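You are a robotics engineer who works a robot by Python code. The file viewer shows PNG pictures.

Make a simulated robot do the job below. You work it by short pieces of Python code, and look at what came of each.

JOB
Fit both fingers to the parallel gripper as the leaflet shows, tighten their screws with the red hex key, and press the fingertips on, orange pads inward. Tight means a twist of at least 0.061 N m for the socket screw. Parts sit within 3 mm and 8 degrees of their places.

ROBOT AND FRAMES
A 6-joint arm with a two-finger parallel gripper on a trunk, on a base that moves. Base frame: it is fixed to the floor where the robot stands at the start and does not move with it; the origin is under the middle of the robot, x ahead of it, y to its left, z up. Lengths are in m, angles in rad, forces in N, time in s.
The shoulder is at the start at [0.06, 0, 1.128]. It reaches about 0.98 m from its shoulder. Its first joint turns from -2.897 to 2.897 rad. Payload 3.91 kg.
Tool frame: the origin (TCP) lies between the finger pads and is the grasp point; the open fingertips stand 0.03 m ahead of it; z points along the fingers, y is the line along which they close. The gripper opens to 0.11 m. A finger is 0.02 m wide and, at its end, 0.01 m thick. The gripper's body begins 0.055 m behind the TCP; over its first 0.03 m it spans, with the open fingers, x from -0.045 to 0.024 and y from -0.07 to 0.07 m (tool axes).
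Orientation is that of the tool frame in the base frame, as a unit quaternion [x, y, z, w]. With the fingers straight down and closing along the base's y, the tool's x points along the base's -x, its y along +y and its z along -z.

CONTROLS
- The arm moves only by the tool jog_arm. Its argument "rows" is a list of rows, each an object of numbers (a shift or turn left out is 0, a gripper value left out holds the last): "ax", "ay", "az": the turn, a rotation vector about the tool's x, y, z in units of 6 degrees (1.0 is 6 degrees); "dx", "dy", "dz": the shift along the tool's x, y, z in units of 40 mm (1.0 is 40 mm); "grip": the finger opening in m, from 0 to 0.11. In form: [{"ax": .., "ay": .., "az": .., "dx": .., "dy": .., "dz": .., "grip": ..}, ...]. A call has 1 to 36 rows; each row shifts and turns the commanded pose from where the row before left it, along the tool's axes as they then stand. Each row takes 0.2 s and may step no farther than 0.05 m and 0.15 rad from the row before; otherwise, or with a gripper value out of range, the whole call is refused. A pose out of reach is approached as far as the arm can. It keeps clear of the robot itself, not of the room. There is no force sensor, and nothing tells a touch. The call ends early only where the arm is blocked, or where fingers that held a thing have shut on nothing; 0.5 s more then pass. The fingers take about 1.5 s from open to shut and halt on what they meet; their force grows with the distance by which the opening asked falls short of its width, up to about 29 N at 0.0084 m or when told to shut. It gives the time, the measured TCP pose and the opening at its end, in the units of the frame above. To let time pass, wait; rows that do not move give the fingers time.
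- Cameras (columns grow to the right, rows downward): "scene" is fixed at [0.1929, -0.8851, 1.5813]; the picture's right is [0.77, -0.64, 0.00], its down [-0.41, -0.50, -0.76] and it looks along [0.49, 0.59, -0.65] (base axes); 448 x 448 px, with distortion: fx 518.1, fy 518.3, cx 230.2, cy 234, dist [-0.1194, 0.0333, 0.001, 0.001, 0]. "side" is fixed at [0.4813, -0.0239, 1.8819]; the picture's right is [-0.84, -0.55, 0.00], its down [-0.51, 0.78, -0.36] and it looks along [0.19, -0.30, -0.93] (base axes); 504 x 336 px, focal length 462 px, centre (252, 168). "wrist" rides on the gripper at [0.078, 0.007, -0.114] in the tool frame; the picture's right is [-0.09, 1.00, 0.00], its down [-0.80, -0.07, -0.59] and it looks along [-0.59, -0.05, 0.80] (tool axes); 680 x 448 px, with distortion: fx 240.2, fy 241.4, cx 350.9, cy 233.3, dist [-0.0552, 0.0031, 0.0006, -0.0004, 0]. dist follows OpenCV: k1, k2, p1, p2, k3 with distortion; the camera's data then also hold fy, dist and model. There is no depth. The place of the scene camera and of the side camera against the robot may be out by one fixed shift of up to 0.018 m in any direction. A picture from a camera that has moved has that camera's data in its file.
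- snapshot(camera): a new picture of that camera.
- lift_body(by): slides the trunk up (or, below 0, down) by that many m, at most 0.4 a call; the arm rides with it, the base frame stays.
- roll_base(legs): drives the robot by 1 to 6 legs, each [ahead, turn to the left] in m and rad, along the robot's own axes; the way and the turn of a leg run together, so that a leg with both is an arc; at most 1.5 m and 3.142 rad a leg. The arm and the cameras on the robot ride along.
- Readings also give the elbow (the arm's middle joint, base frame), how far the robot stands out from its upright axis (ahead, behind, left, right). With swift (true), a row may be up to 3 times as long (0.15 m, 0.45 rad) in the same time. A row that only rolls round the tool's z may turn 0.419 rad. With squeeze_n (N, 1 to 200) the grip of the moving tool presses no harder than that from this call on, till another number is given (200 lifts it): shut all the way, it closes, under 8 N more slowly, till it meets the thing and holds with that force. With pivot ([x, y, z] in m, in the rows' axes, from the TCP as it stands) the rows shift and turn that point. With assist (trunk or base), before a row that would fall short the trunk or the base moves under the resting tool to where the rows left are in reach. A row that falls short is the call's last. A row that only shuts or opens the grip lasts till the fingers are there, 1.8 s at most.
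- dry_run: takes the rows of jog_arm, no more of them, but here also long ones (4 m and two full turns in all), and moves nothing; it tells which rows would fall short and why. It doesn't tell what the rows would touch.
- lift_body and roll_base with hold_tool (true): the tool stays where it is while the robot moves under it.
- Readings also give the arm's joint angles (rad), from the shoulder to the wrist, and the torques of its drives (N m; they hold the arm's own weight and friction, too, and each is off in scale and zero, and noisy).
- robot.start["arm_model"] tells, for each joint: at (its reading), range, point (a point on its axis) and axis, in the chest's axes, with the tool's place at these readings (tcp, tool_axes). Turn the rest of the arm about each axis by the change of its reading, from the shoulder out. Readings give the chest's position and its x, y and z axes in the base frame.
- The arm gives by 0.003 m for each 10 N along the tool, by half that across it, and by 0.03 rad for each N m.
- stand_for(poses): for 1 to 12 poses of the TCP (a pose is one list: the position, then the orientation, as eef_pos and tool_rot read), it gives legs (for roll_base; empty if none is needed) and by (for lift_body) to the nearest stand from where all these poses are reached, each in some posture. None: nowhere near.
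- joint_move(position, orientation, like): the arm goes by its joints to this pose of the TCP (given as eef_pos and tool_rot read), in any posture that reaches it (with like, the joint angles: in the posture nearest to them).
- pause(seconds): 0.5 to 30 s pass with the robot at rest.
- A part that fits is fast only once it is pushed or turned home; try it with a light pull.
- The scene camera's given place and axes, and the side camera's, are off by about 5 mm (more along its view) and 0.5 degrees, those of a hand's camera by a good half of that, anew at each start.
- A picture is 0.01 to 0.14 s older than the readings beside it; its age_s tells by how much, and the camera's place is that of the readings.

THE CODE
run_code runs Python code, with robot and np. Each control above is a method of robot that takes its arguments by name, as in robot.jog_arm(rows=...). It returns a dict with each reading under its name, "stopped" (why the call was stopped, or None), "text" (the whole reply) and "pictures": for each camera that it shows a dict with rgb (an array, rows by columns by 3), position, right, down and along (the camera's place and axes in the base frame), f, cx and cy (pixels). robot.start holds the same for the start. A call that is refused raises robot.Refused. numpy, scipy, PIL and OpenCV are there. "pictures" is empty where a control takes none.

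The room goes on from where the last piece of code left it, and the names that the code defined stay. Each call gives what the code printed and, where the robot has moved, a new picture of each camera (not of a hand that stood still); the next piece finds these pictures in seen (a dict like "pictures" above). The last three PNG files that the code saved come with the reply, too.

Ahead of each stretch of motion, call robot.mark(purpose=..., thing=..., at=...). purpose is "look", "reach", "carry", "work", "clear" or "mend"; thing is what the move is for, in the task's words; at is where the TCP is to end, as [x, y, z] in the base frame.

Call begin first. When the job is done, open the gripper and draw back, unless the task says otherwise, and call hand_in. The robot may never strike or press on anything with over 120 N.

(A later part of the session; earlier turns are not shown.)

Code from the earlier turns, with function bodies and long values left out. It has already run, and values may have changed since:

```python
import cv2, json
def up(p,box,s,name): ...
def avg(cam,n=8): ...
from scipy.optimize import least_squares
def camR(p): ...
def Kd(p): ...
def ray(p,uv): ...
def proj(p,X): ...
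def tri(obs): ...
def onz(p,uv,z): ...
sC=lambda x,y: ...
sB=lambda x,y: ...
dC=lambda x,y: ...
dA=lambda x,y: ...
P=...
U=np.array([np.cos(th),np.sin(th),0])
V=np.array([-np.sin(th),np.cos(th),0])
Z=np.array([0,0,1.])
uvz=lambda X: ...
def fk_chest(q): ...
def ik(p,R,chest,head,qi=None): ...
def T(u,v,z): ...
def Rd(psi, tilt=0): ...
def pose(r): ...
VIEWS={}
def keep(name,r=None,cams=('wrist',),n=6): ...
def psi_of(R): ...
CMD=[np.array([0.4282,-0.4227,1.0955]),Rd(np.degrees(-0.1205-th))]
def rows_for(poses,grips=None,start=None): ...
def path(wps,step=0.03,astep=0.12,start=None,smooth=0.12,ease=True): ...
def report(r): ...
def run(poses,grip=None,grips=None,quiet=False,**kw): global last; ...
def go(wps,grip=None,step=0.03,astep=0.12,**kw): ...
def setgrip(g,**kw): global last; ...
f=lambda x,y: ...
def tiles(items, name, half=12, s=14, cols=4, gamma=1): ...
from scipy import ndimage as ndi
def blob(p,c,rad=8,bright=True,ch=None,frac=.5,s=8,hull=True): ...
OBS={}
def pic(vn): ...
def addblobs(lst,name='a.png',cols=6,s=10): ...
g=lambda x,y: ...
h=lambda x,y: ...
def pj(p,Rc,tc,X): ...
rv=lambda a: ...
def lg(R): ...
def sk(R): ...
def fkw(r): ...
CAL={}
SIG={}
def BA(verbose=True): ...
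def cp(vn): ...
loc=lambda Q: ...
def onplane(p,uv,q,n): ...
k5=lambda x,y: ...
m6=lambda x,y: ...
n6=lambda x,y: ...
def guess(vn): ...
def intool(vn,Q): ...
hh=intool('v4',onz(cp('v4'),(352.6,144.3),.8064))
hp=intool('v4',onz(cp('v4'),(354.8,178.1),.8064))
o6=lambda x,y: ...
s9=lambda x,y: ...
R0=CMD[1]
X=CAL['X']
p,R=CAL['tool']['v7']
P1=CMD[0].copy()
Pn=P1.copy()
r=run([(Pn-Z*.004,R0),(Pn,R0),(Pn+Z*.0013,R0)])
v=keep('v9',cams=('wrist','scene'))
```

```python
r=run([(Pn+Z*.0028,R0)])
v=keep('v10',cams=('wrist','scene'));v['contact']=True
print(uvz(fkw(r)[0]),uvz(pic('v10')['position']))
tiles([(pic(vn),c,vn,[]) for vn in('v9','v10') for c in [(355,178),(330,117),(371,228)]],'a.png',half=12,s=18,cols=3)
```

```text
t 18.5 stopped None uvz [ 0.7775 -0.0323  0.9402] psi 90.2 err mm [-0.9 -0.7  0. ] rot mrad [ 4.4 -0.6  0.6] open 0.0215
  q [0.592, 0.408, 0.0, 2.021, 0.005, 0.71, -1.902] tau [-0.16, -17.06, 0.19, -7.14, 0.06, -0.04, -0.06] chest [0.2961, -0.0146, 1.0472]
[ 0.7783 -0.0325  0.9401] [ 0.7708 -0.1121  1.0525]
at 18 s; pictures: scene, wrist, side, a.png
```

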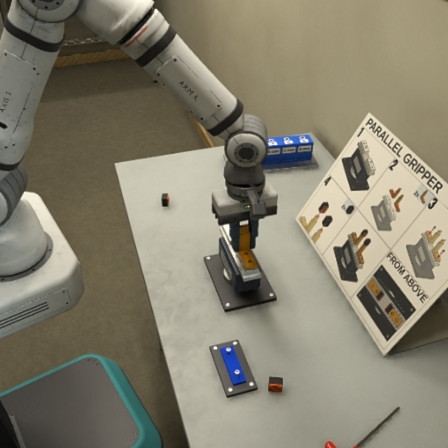

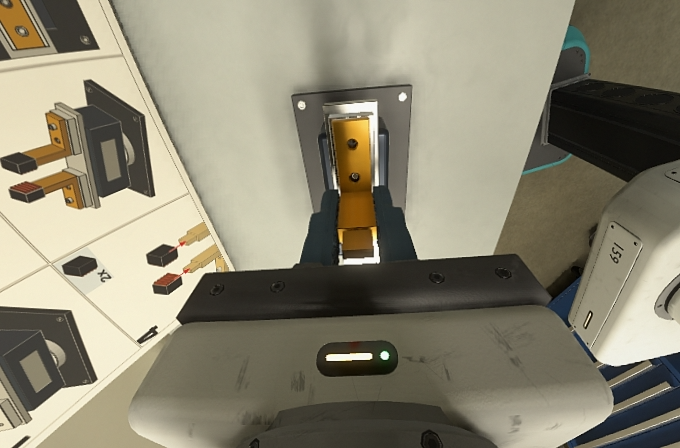

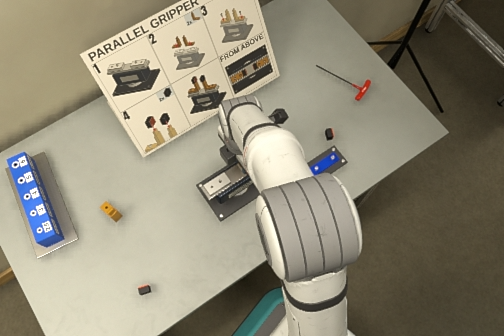

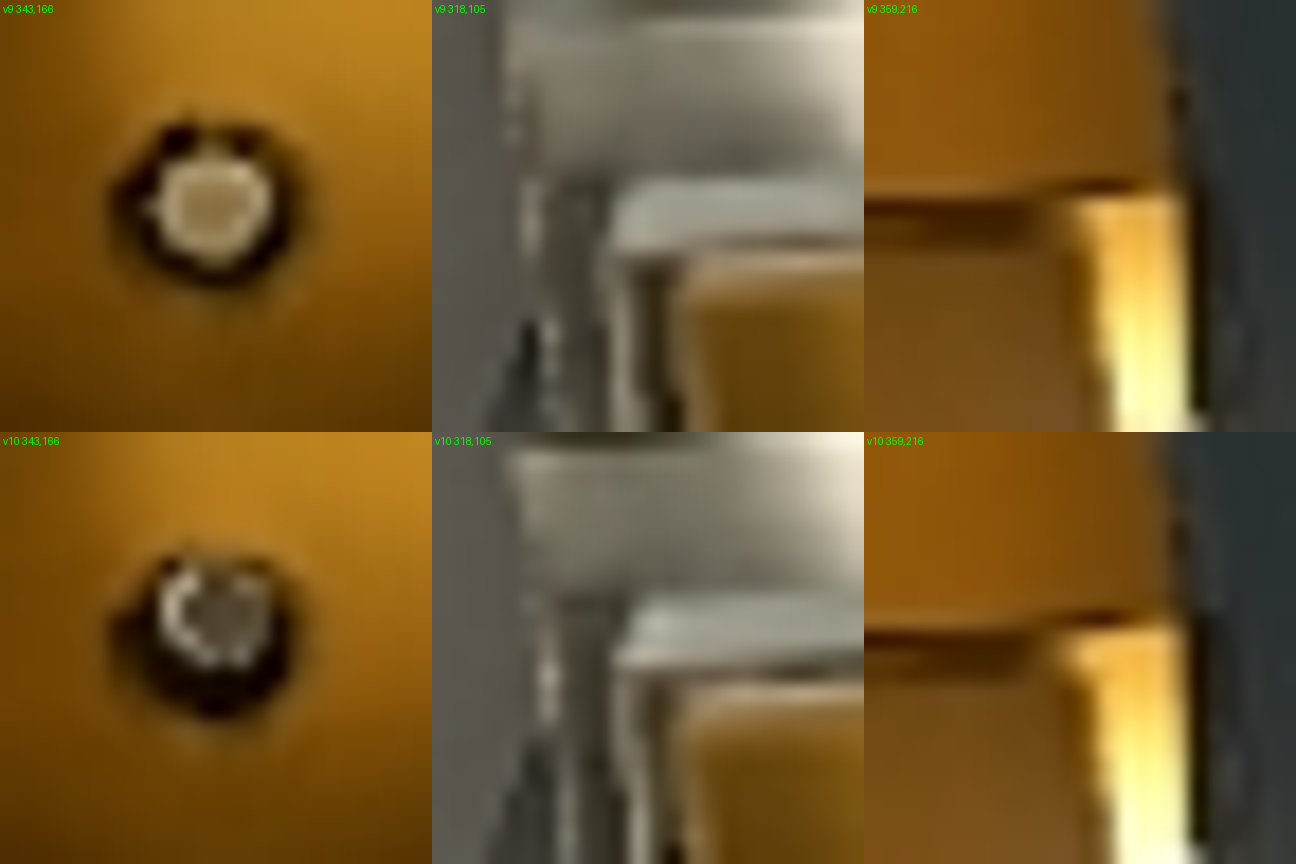

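```python
robot.mark(purpose='work',thing='first finger',at=list(Pn))
r=run([(Pn+Z*dz,R0) for dz in(.001,-.001,-.004,-.007,-.010)])
v=keep('v11',cams=('wrist','scene'));v['contact']=True
print(uvz(fkw(r)[0]),uvz(pic('v11')['position']))
tiles([(pic(vn),c,vn,[]) for vn in('v8','v11') for c in [(355,178),(353,144),(330,117),(371,228)]],'a.png',half=12,s=14,cols=4)
# foot thickness by edge profiles
def prof(p,A,B,dirv,ts,ch=None):
    a=np.asarray(p['rgb'],float);a=a.mean(2) if ch is None else a[...,ch]
    out=[]
    for t in ts:
        uv=proj(p,np.linspace(A,B,25)+dirv*t)-.5
        out.append(ndi.map_coordinates(a,[uv[:,1],uv[:,0]],order=1).mean())
    return np.array(out)
X=CAL['X'];d=X['f1hole']-X['f1pin'];d[2]=0;d/=np.linalg.norm(d);e=np.cross(Z,d);E0=X['f1pin']+d*.0352
ts=np.arange(3,-13,-1)*.001
print(ts*1000)
for vn in('v1','scene','v3'): print(vn,np.round(prof(cp(vn),E0+e*.007,E0-e*.007,Z,ts,0)),np.round(prof(cp(vn),E0+e*.007,E0-e*.007,Z,ts,2)))
```

```text
t 19.6 stopped None uvz [ 0.7768 -0.0323  0.9365] psi 90.2 err mm [-1.7 -0.6  9.1] rot mrad [-3.3 -5.   0.6] open 0.0215
  q [0.59, 0.417, 0.0, 2.021, -0.002, 0.7, -1.894] tau [0.78, -6.11, 0.02, -0.16, 0.13, -0.28, -0.1] chest [0.2961, -0.0143, 1.0489]
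[ 0.7793 -0.0328  0.9359] [ 0.7716 -0.1109  1.051 ]
[  3.   2.   1.   0.  -1.  -2.  -3.  -4.  -5.  -6.  -7.  -8.  -9. -10. -11. -12.]
v1 [247. 238. 220. 193. 161. 129. 104.  91.  89.  95. 106. 121. 137. 151. 159. 163.] [111. 105.  91.  71.  48.  27.  14.  10.  16.  30.  49.  72.  94. 114. 127. 133.]
scene [251. 247. 232. 213. 189. 158. 126. 103.  98.  95. 101. 115. 131. 143. 150. 157.] [111. 110. 100.  89.  73.  51.  31.  19.  24.  32.  47.  69.  92. 110. 121. 131.]
v3 [185. 175. 156. 131. 109.  95.  87.  82.  80.  81.  83.  87.  91.  94.  95.  95.] [51. 48. 38. 24. 12.  9. 11. 17. 24. 32. 41. 51. 60. 68. 72. 75.]
at 20 s; pictures: scene, wrist, side, a.png
```

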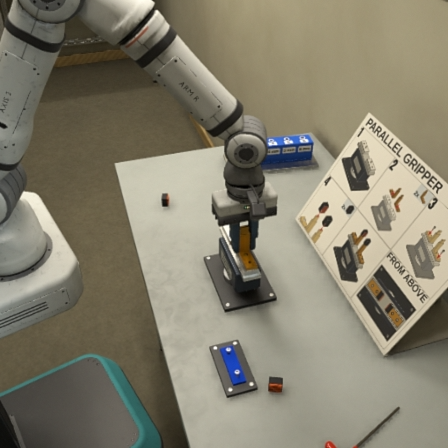

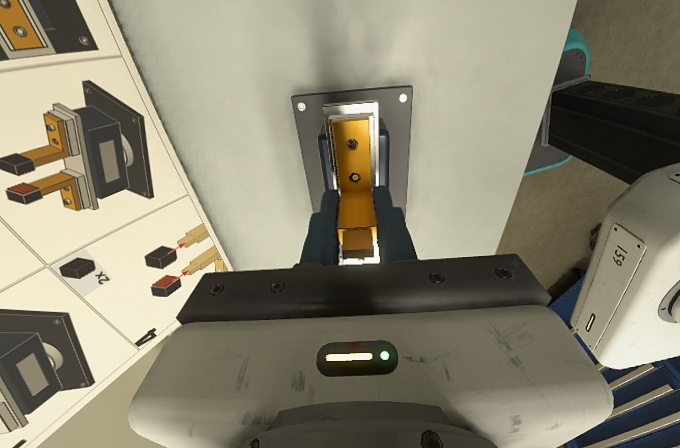

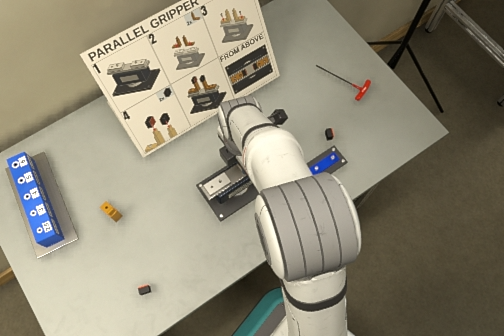

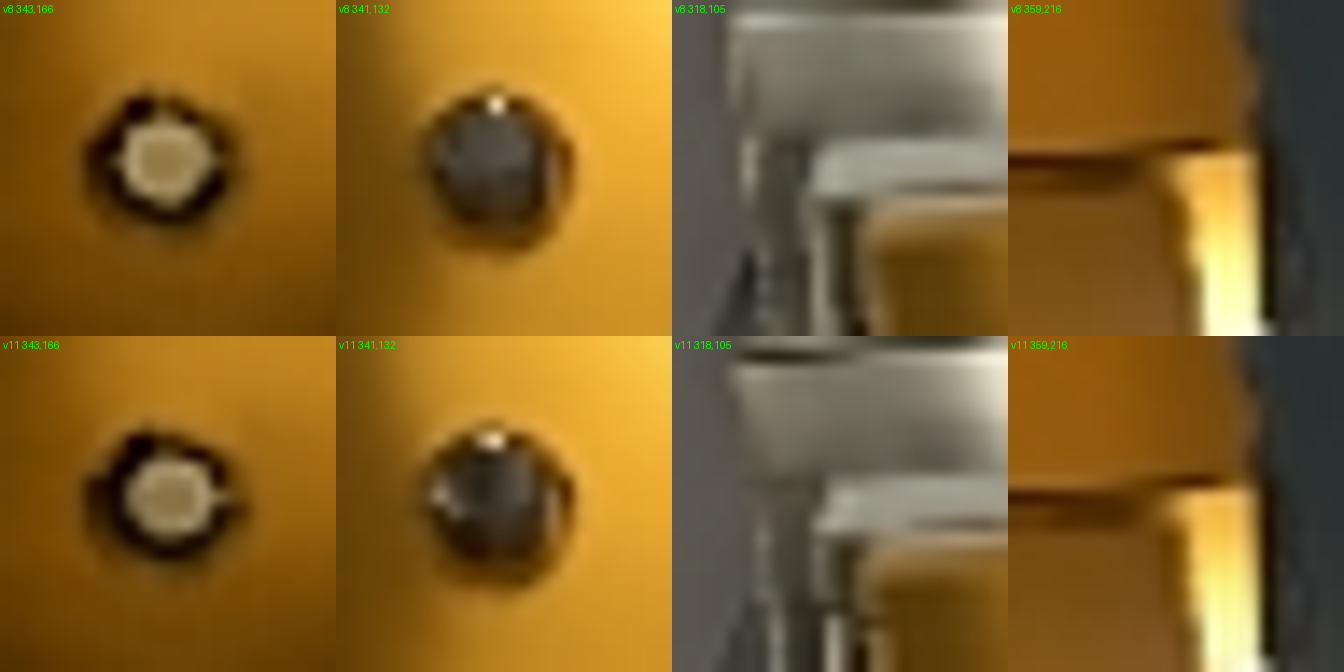

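```python
r=run([(Pn+Z*dz-U*du,R0) for dz,du in((-.005,.0004),(-.0008,.0007))])
v=keep('v12',cams=('wrist','scene'));v['contact']=True
def reg(a,b,c,half=6):
    # sub-pixel place in picture b of the patch at c in picture a
    A=np.asarray(a['rgb'],float).mean(2);B=np.asarray(b['rgb'],float).mean(2)
    yy,xx=np.mgrid[-half:half+1,-half:half+1];g_=lambda I,q:ndi.map_coordinates(I,[yy+q[1]-.5,xx+q[0]-.5],order=1)
    A=ndi.gaussian_filter(A,.8);B=ndi.gaussian_filter(B,.8);t=g_(A,c);t=(t-t.mean())/t.std()
    def f_(q): s=g_(B,q);return ((s-s.mean())/s.std()-t).ravel()
    return least_squares(f_,np.array(c,float),diff_step=None).x
def ortho(p,c,z,w=.05,hh=.07,res=.0001):
    # top view at height z: right=-v, up=+u
    vv,uu=np.meshgrid(np.arange(hh/2,-hh/2,-res),np.arange(w/2,-w/2,-res))
    Q=(c[0]+uu)[...,None]*U+(c[1]+vv)[...,None]*V+z*Z
    uv=pj(p,camR(p),p['position'],Q.reshape(-1,3)).reshape(*uu.shape,2).astype(np.float32)-.5
    return np.clip(cv2.remap(np.asarray(p['rgb'],np.float32),uv[...,0],uv[...,1],cv2.INTER_CUBIC),0,255).astype(np.uint8)
p,R=CAL['tool']['v7'];c7=cp('v7')
mk=proj(c7,[p+R@hh-Z*.008+U*a for a in(-.0025,.0025)]);mk2=proj(c7,[p+R@hh-Z*.008-V*.0136+U*a for a in(-.0139,.0139)])
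tiles([(pic(vn),c,vn,list(mk)+list(mk2)) for vn in('v8','v12') for c in [(355,178),(353,144),(330,117),(372,117)]],'a.png',half=12,s=14,cols=4)
```

```text
t 20.4 stopped None uvz [ 0.7764 -0.0322  0.9366] psi 90.3 err mm [-1.3 -0.6  0. ] rot mrad [-2.2 -3.3  3.4] open 0.0215
  q [0.59, 0.41, 0.0, 2.026, 0.0, 0.702, -1.897] tau [0.49, -15.63, -0.13, -4.86, 0.19, 0.07, -0.03] chest [0.2975, -0.0142, 1.0475]
at 20 s; pictures: scene, wrist, side, a.png
```

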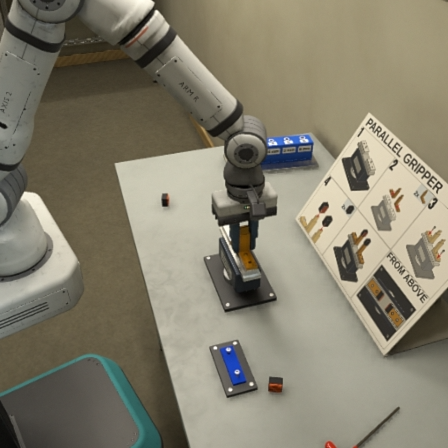

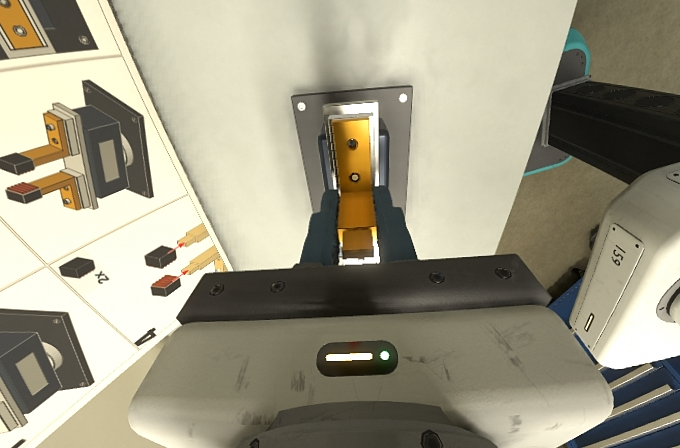

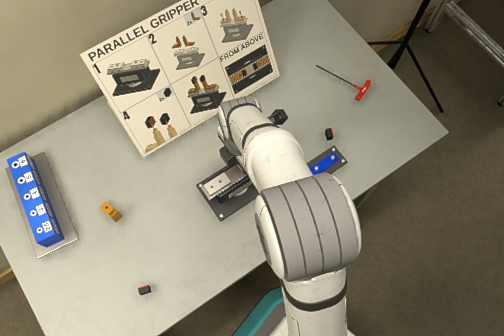

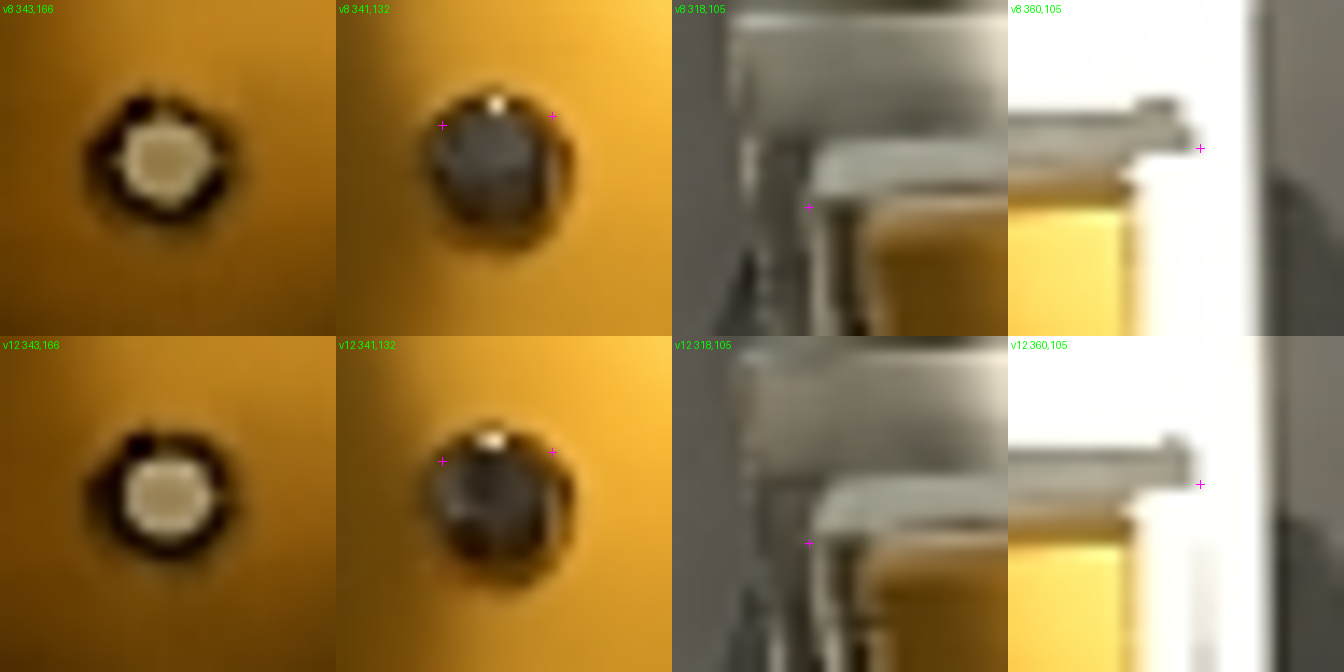

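```python
cd=cp('side');cs=cp('scene')
f2top=tri([(cs,P['f2top'][0]),(cd,P['f2top'][1])])[0];print(uvz(f2top),uvz(CAL['X']['f2hole']))
robot.mark(purpose='clear',thing='first finger',at=list(T(.778,-.032,1.005)))
setgrip(0.036)
robot.mark(purpose='reach',thing='second finger',at=[f2top[0],f2top[1],.856])
ps=path([(T(.778,-.032,1.0),R0)],step=.02)[:-1]
ps+=path([(T(.782,-.015,1.012),Rd(70)),(T(.805,.09,1.0),Rd(10))],astep=.14,start=ps[-1])
r=run(ps,grip=.04)
v=keep('v13',cams=('wrist','scene','side'))
up(v['wrist'],(170,60,400,230),6,'a.png');up(v['scene'],(205,200,285,315),9,'b.png')
```

```text
[0.8694 0.2657 0.866 ] [0.9074 0.2768 0.8042]
t 21.1 stopped None uvz [ 0.7776 -0.0312  0.9362] psi 90.3 err mm [-0.1  0.5 -0.4] rot mrad [0.6 4.4 2.3] open 0.0362
  q [0.59, 0.414, 0.0, 2.025, -0.002, 0.707, -1.897] tau [0.46, -16.14, -0.11, -6.91, 0.06, 0.05, -0.13] chest [0.2976, -0.0142, 1.0478]
t 24.9 stopped None uvz [0.8052 0.0914 0.9982] psi 9.8 err mm [ 0.2  1.4 -1.8] rot mrad [-4.4  0.8 -3.5] open 0.0402
  q [0.319, 0.321, 0.0, 1.957, -0.005, 0.864, -0.22] tau [0.01, -15.42, 0.34, -7.14, 0.13, -0.04, -0.11] chest [0.2977, -0.0142, 1.0478]
at 25 s; pictures: scene, wrist, side, a.png, b.png
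```

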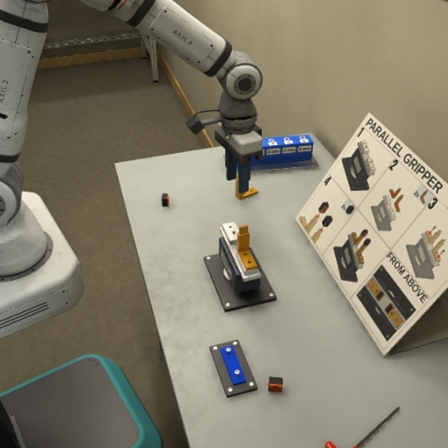

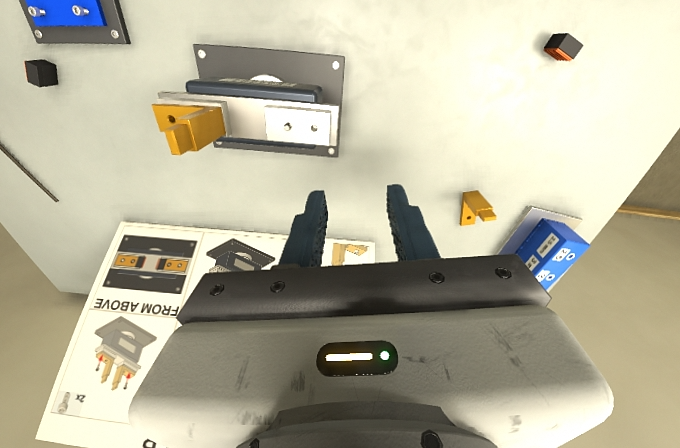

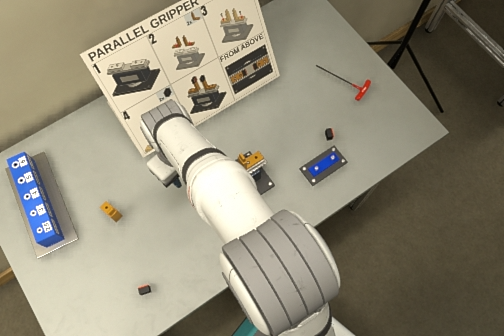

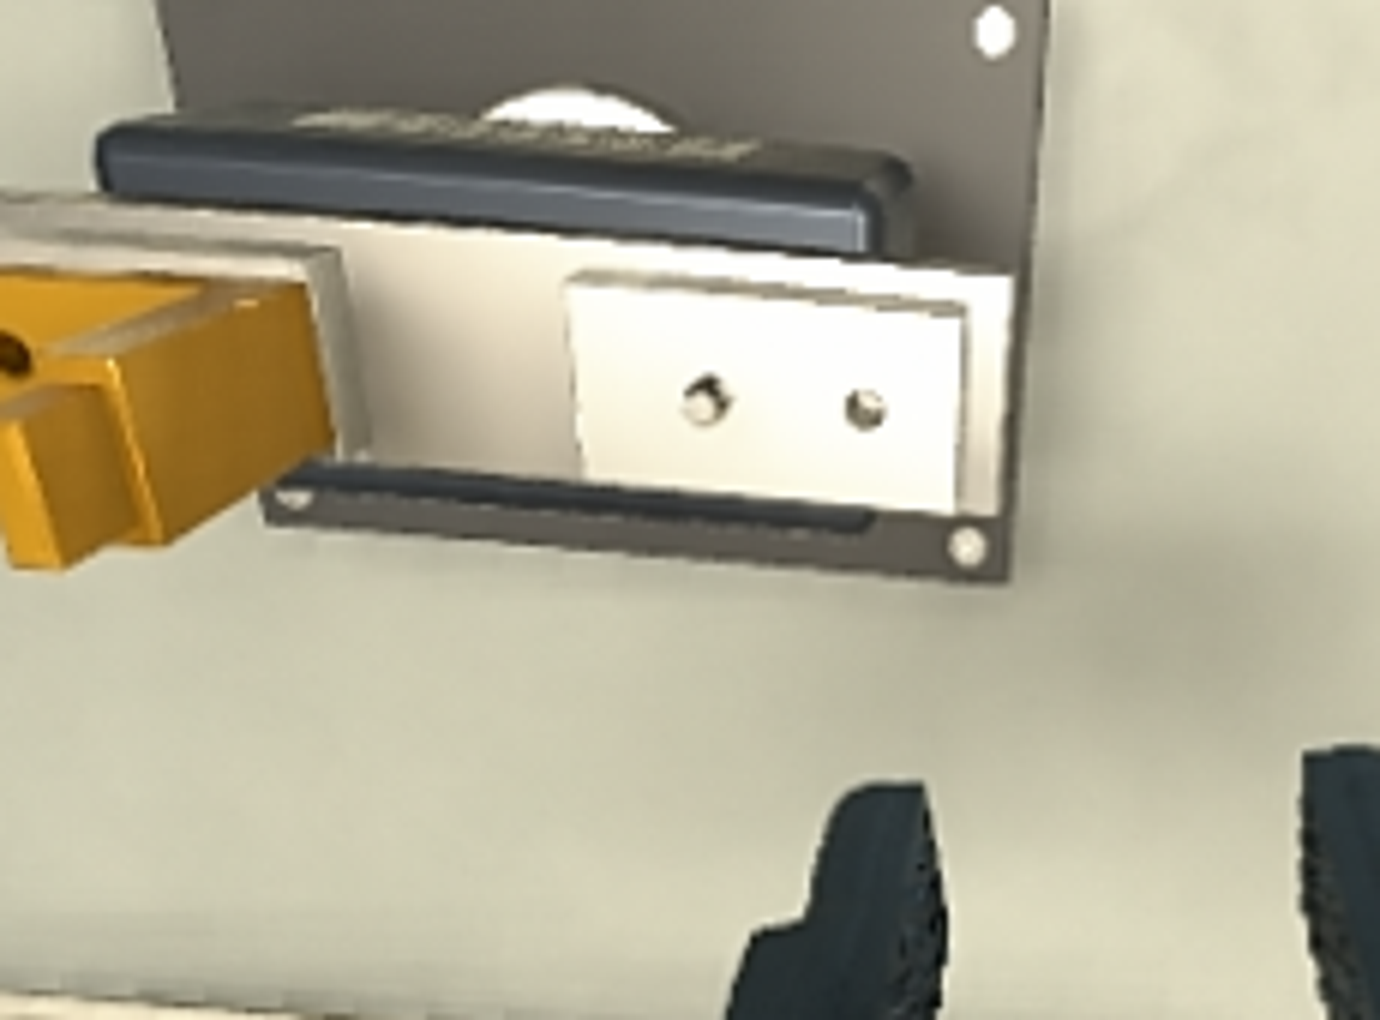

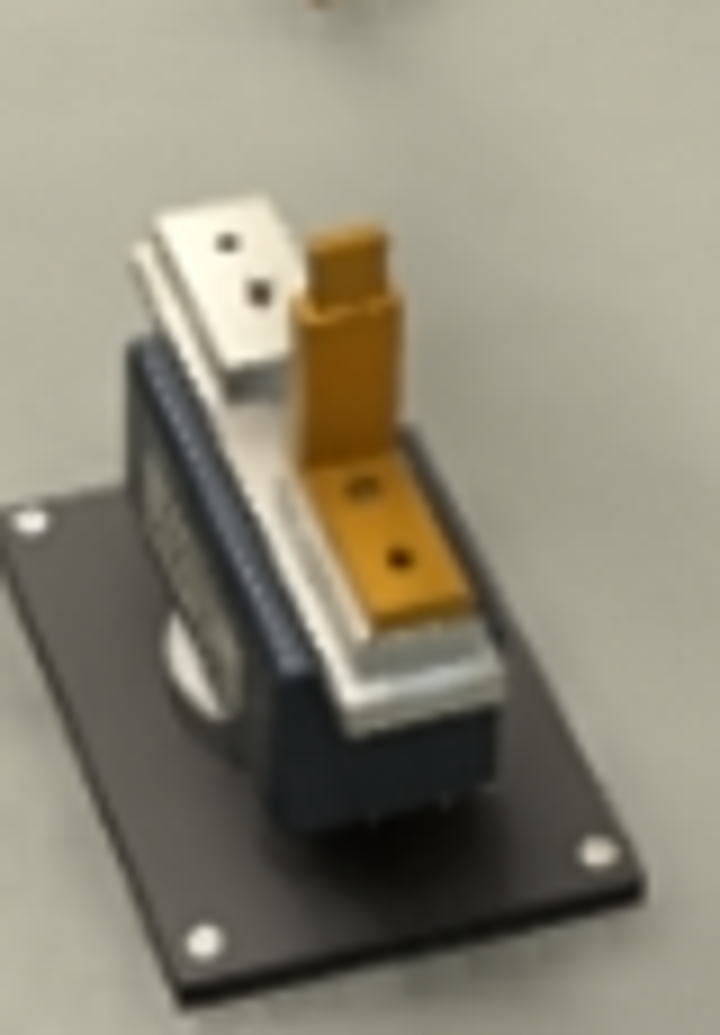

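```python
q6=lambda x,y:np.array((170+x/6,60+y/6))
addblobs([('v13','plate1',q6(993,30),8),('v13','plate2',(202,54),9),('v13','plate4',q6(966,546),5),('v13','sp2',(115,35),8),('v13','sp3',(38,32),8)],'b.png')
OBS['v13','holeL']=q6(865,409);OBS['v13','pinL']=q6(702,406);OBS['v2','pinL']=k5(795,1094);SIG['v2','pinL']=.6
OBS['v13','jL_in']=q6(565,288);OBS['v2','jL_in']=k5(815,925);OBS['v13','jL_on']=q6(962,318);OBS['v2','jL_on']=k5(1043,1221);OBS['v13','jL_if']=q6(584,479);OBS['v2','jL_if']=k5(650,974)
for k in('jL_in','jL_on','jL_if'):SIG['v2',k]=SIG['v13',k]=.4
BA();X=CAL['X']
cd=cp('side');cs=cp('scene')
f2top=tri([(cs,P['f2top'][0]),(cd,P['f2top'][1])])[0];d=X['f2hole']-f2top;a2=np.degrees(np.arctan2(d@V,d@U));print(uvz(f2top),a2)
G=f2top.copy();G[2]=.912
r=go([(G+Z*.04-V*.02,Rd(a2-90+10)),(G,Rd(a2-90))],astep=.14,grip=.036)
v=keep('v14',cams=('wrist','scene','side'))
up(v['wrist'],(290,100,460,270),7,'a.png')
```

```text
cost 64.7595108094853 n 458 cam off [ 0.7363 -2.654   0.1893  1.592  -1.2054  1.785 ] sd [0.2772 0.2898 0.5623 1.519  1.4803 1.3927] 
cmd off [-0.0883  0.0084 -0.8129 -0.9087  0.2107 -0.5395] fk off [ 0.1979  0.1115 -0.1075  0.1233  0.6041 -0.7542] tip [-0.5965 -0.0133]
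v0 rms 0.04 {}
v1 rms 0.11 {}
v13 rms 0.28 {'jL_in': [1.0, -0.6]}
v2 rms 0.21 {'jL_in': [-0.7, -0.2], 'rR_of': [-0.0, 0.7]}
v3 rms 0.10 {}
v4 rms 0.04 {}
v5 rms 0.23 {}
v6 rms 0.15 {}
v7 rms 0.15 {}
scene rms 0.06 {}
side rms 0.07 {}
tips rms 0.34 {4: [1.1, 0.1], 5: [0.7, 0.0], 10: [-0.5, 0.4]}
v4 eef -0.3 -0.3 0.6 0.4 -0.1 -0.3 | cam 0.6 0.5 -1.0 1.3 -0.2 -0.9 | cmd 0.4 -0.1 -0.4 -2.8 -1.8 2.2 | fk -0.6 -0.5 -0.0 0.1 0.5 -0.9
v5 eef 1.4 -0.3 0.5 0.1 -1.3 0.8 | cam 0.8 0.8 0.2 1.0 1.9 1.0 | cmd -0.4 -0.5 0.1 3.8 -0.6 1.7 | fk 0.6 -0.3 0.1 -0.3 -0.5 -1.8
v6 eef -0.5 0.1 1.0 1.0 -1.5 -1.7 | cam 0.6 1.2 -1.5 -0.4 0.5 1.5 | cmd -0.4 -0.4 -0.5 3.6 -2.5 -0.5 | fk 0.6 -0.7 0.0 0.2 -0.5 -0.5
v7 eef 0.1 -0.1 -0.2 -0.4 1.1 -1.8 | cam -0.4 0.4 -0.3 1.4 -0.4 1.7 | cmd -0.4 -0.3 4.3 -1.7 -2.0 -0.6 | fk -0.9 -0.4 -0.1 0.2 -0.8 -0.6
f1hole [0.6556 0.0064 0.8059] [0.3 0.3 1. ]
f1pin [0.6601 0.0279 0.8061] [0.3 0.4 1. ]
f2hole [0.9084 0.2771 0.8032] [1.4 1.  2. ]
holeL [0.7791 0.0518 0.893 ] [0.4 0.3 0.7]
holeR [ 0.7779 -0.0679  0.8936] [0.3 0.3 0.7]
jL_if [0.7924 0.0097 0.8926] [0.5 0.4 0.8]
jL_in [0.7658 0.0103 0.8913] [0.6 0.4 0.9]
jL_on [0.7657 0.0655 0.8923] [0.5 0.4 0.9]
jR_of [ 0.7914 -0.0818  0.8933] [0.4 0.3 0.7]
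jR_on [ 0.7638 -0.0816  0.8936] [0.4 0.3 0.8]
pinL [0.779  0.0297 0.8992] [0.4 0.4 0.9]
pinR [ 0.7783 -0.046   0.8996] [0.4 0.3 0.7]
plate1 [0.7331 0.0633 0.8087] [0.4 0.3 0.8]
plate2 [ 0.7317 -0.0786  0.8091] [0.3 0.3 0.7]
plate3 [ 0.8238 -0.0793  0.8085] [0.5 0.4 1.1]
plate4 [0.8253 0.0624 0.8082] [0.6 0.4 1.3]
rR_of [ 0.795  -0.0875  0.8812] [0.4 0.3 0.8]
rR_on [ 0.7604 -0.0871  0.8813] [0.3 0.3 0.7]
screw1 [ 0.6967 -0.1916  0.8218] [0.6 0.5 1. ]
screw2 [ 0.6964 -0.2417  0.8218] [0.6 0.6 1.1]
sp1 [ 0.6781 -0.1709  0.8078] [0.4 0.4 1. ]
sp2 [ 0.7161 -0.171   0.8071] [0.4 0.4 0.8]
sp3 [ 0.7153 -0.2629  0.807 ] [0.5 0.5 0.9]
sp4 [ 0.6774 -0.2627  0.8072] [0.5 0.5 1. ]
[0.8704 0.2661 0.8652] 16.247480669324734
t 28.1 stopped None uvz [0.8703 0.2669 0.9098] psi -73.6 err mm [-0.1  0.8 -2.2] rot mrad [-0.9  2.7  3.5] open 0.0363
  q [-0.01, 0.627, 0.0, 1.728, -0.002, 0.791, 1.564] tau [0.64, -21.32, -0.18, -7.05, 0.07, -0.15, -0.1] chest [0.2976, -0.0142, 1.0478]
at 28 s; pictures: scene, wrist, side, b.png, a.png
```

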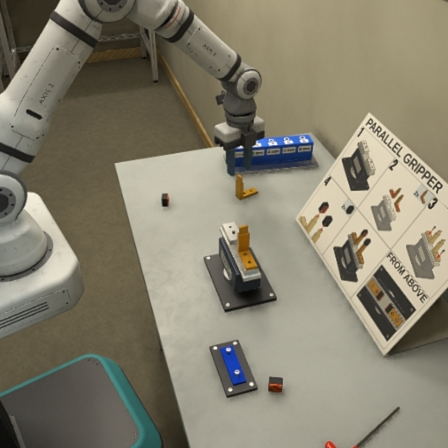

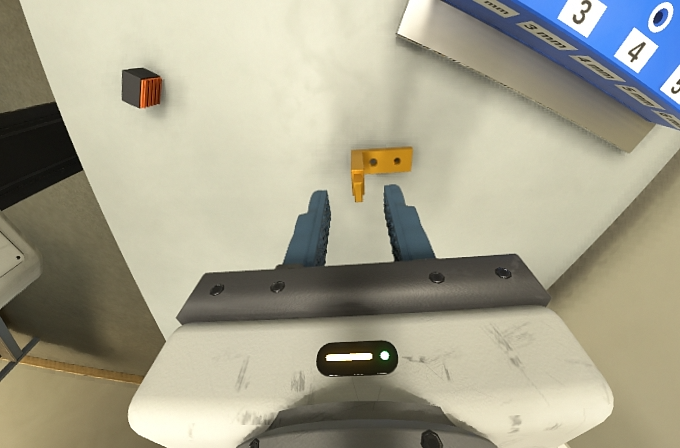

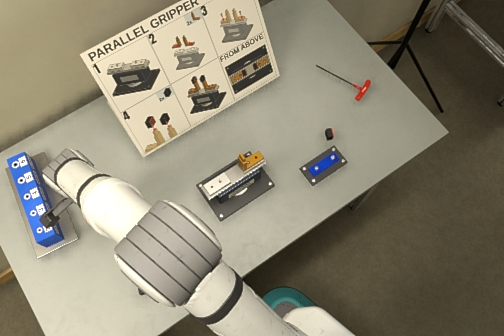

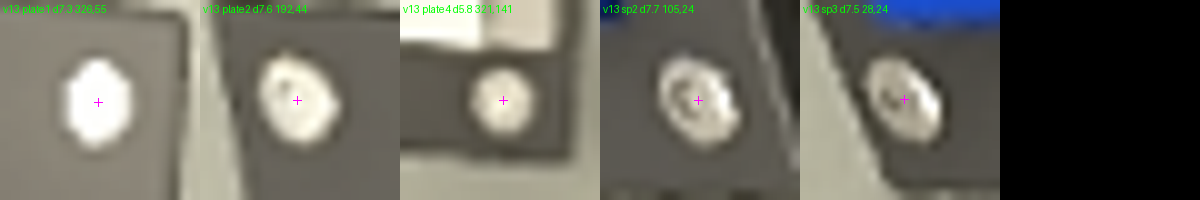

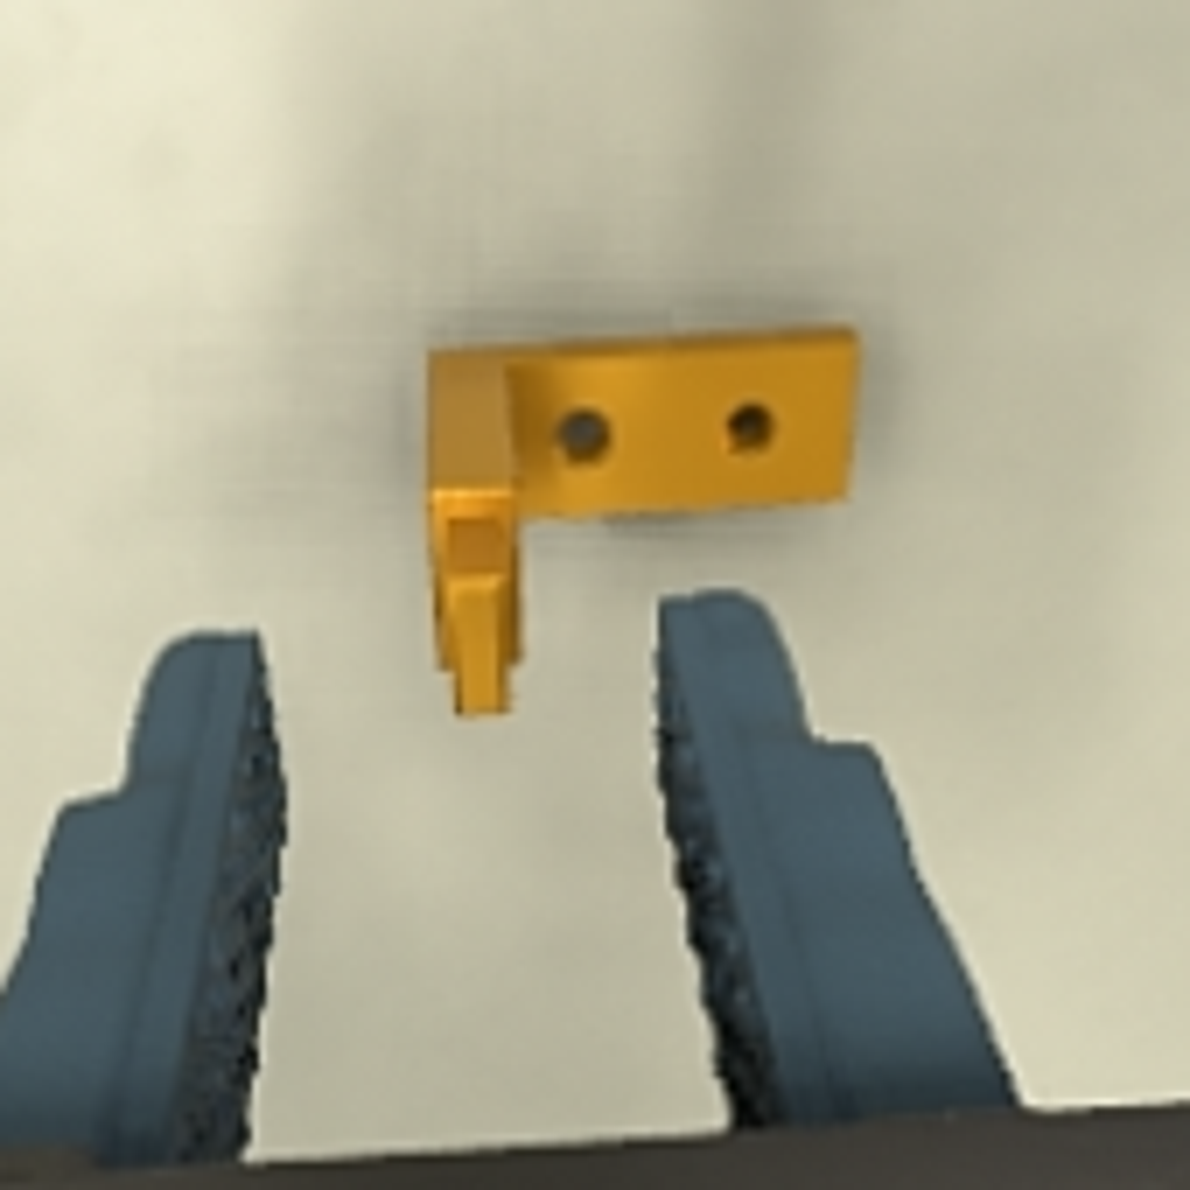

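```python
r7=lambda x,y:np.array((290+x/7,100+y/7))
del OBS['v13','jL_in']
addblobs([('v14','f2hole',r7(750,429),7),('v14','f2pin',r7(583,436),7)]+[('side',k,P[k][1],3) for k in('h2.5','h3','h4','h5','h6')],'b.png',cols=7)
for k in('h2.5','h3','h4','h5','h6'):
    OBS['side',k]=np.array(P[k][1]);OBS['scene',k]=np.array(P[k][0]);SIG['scene',k]=.3
OBS['v14','f2top']=r7(479,647);OBS['scene','f2top']=np.array(P['f2top'][0]);OBS['side','f2top']=np.array(P['f2top'][1]);SIG['scene','f2top']=SIG['side','f2top']=.5
up(pic('v14'),(380,0,680,170),4.5,'a.png');up(pic('v13'),(450,180,600,300),9,'b.png')
tiles([(pic('v14'),(141,88),'v14',[]),(pic('v13'),(564,47),'v13',[]),(pic('v13'),(41,73),'v13',[]),(pic('v1'),(170,104),'v1',[])],'c.png',half=25,s=12,cols=2)
```

```text
at 28 s; pictures: a.png, b.png, c.png
```

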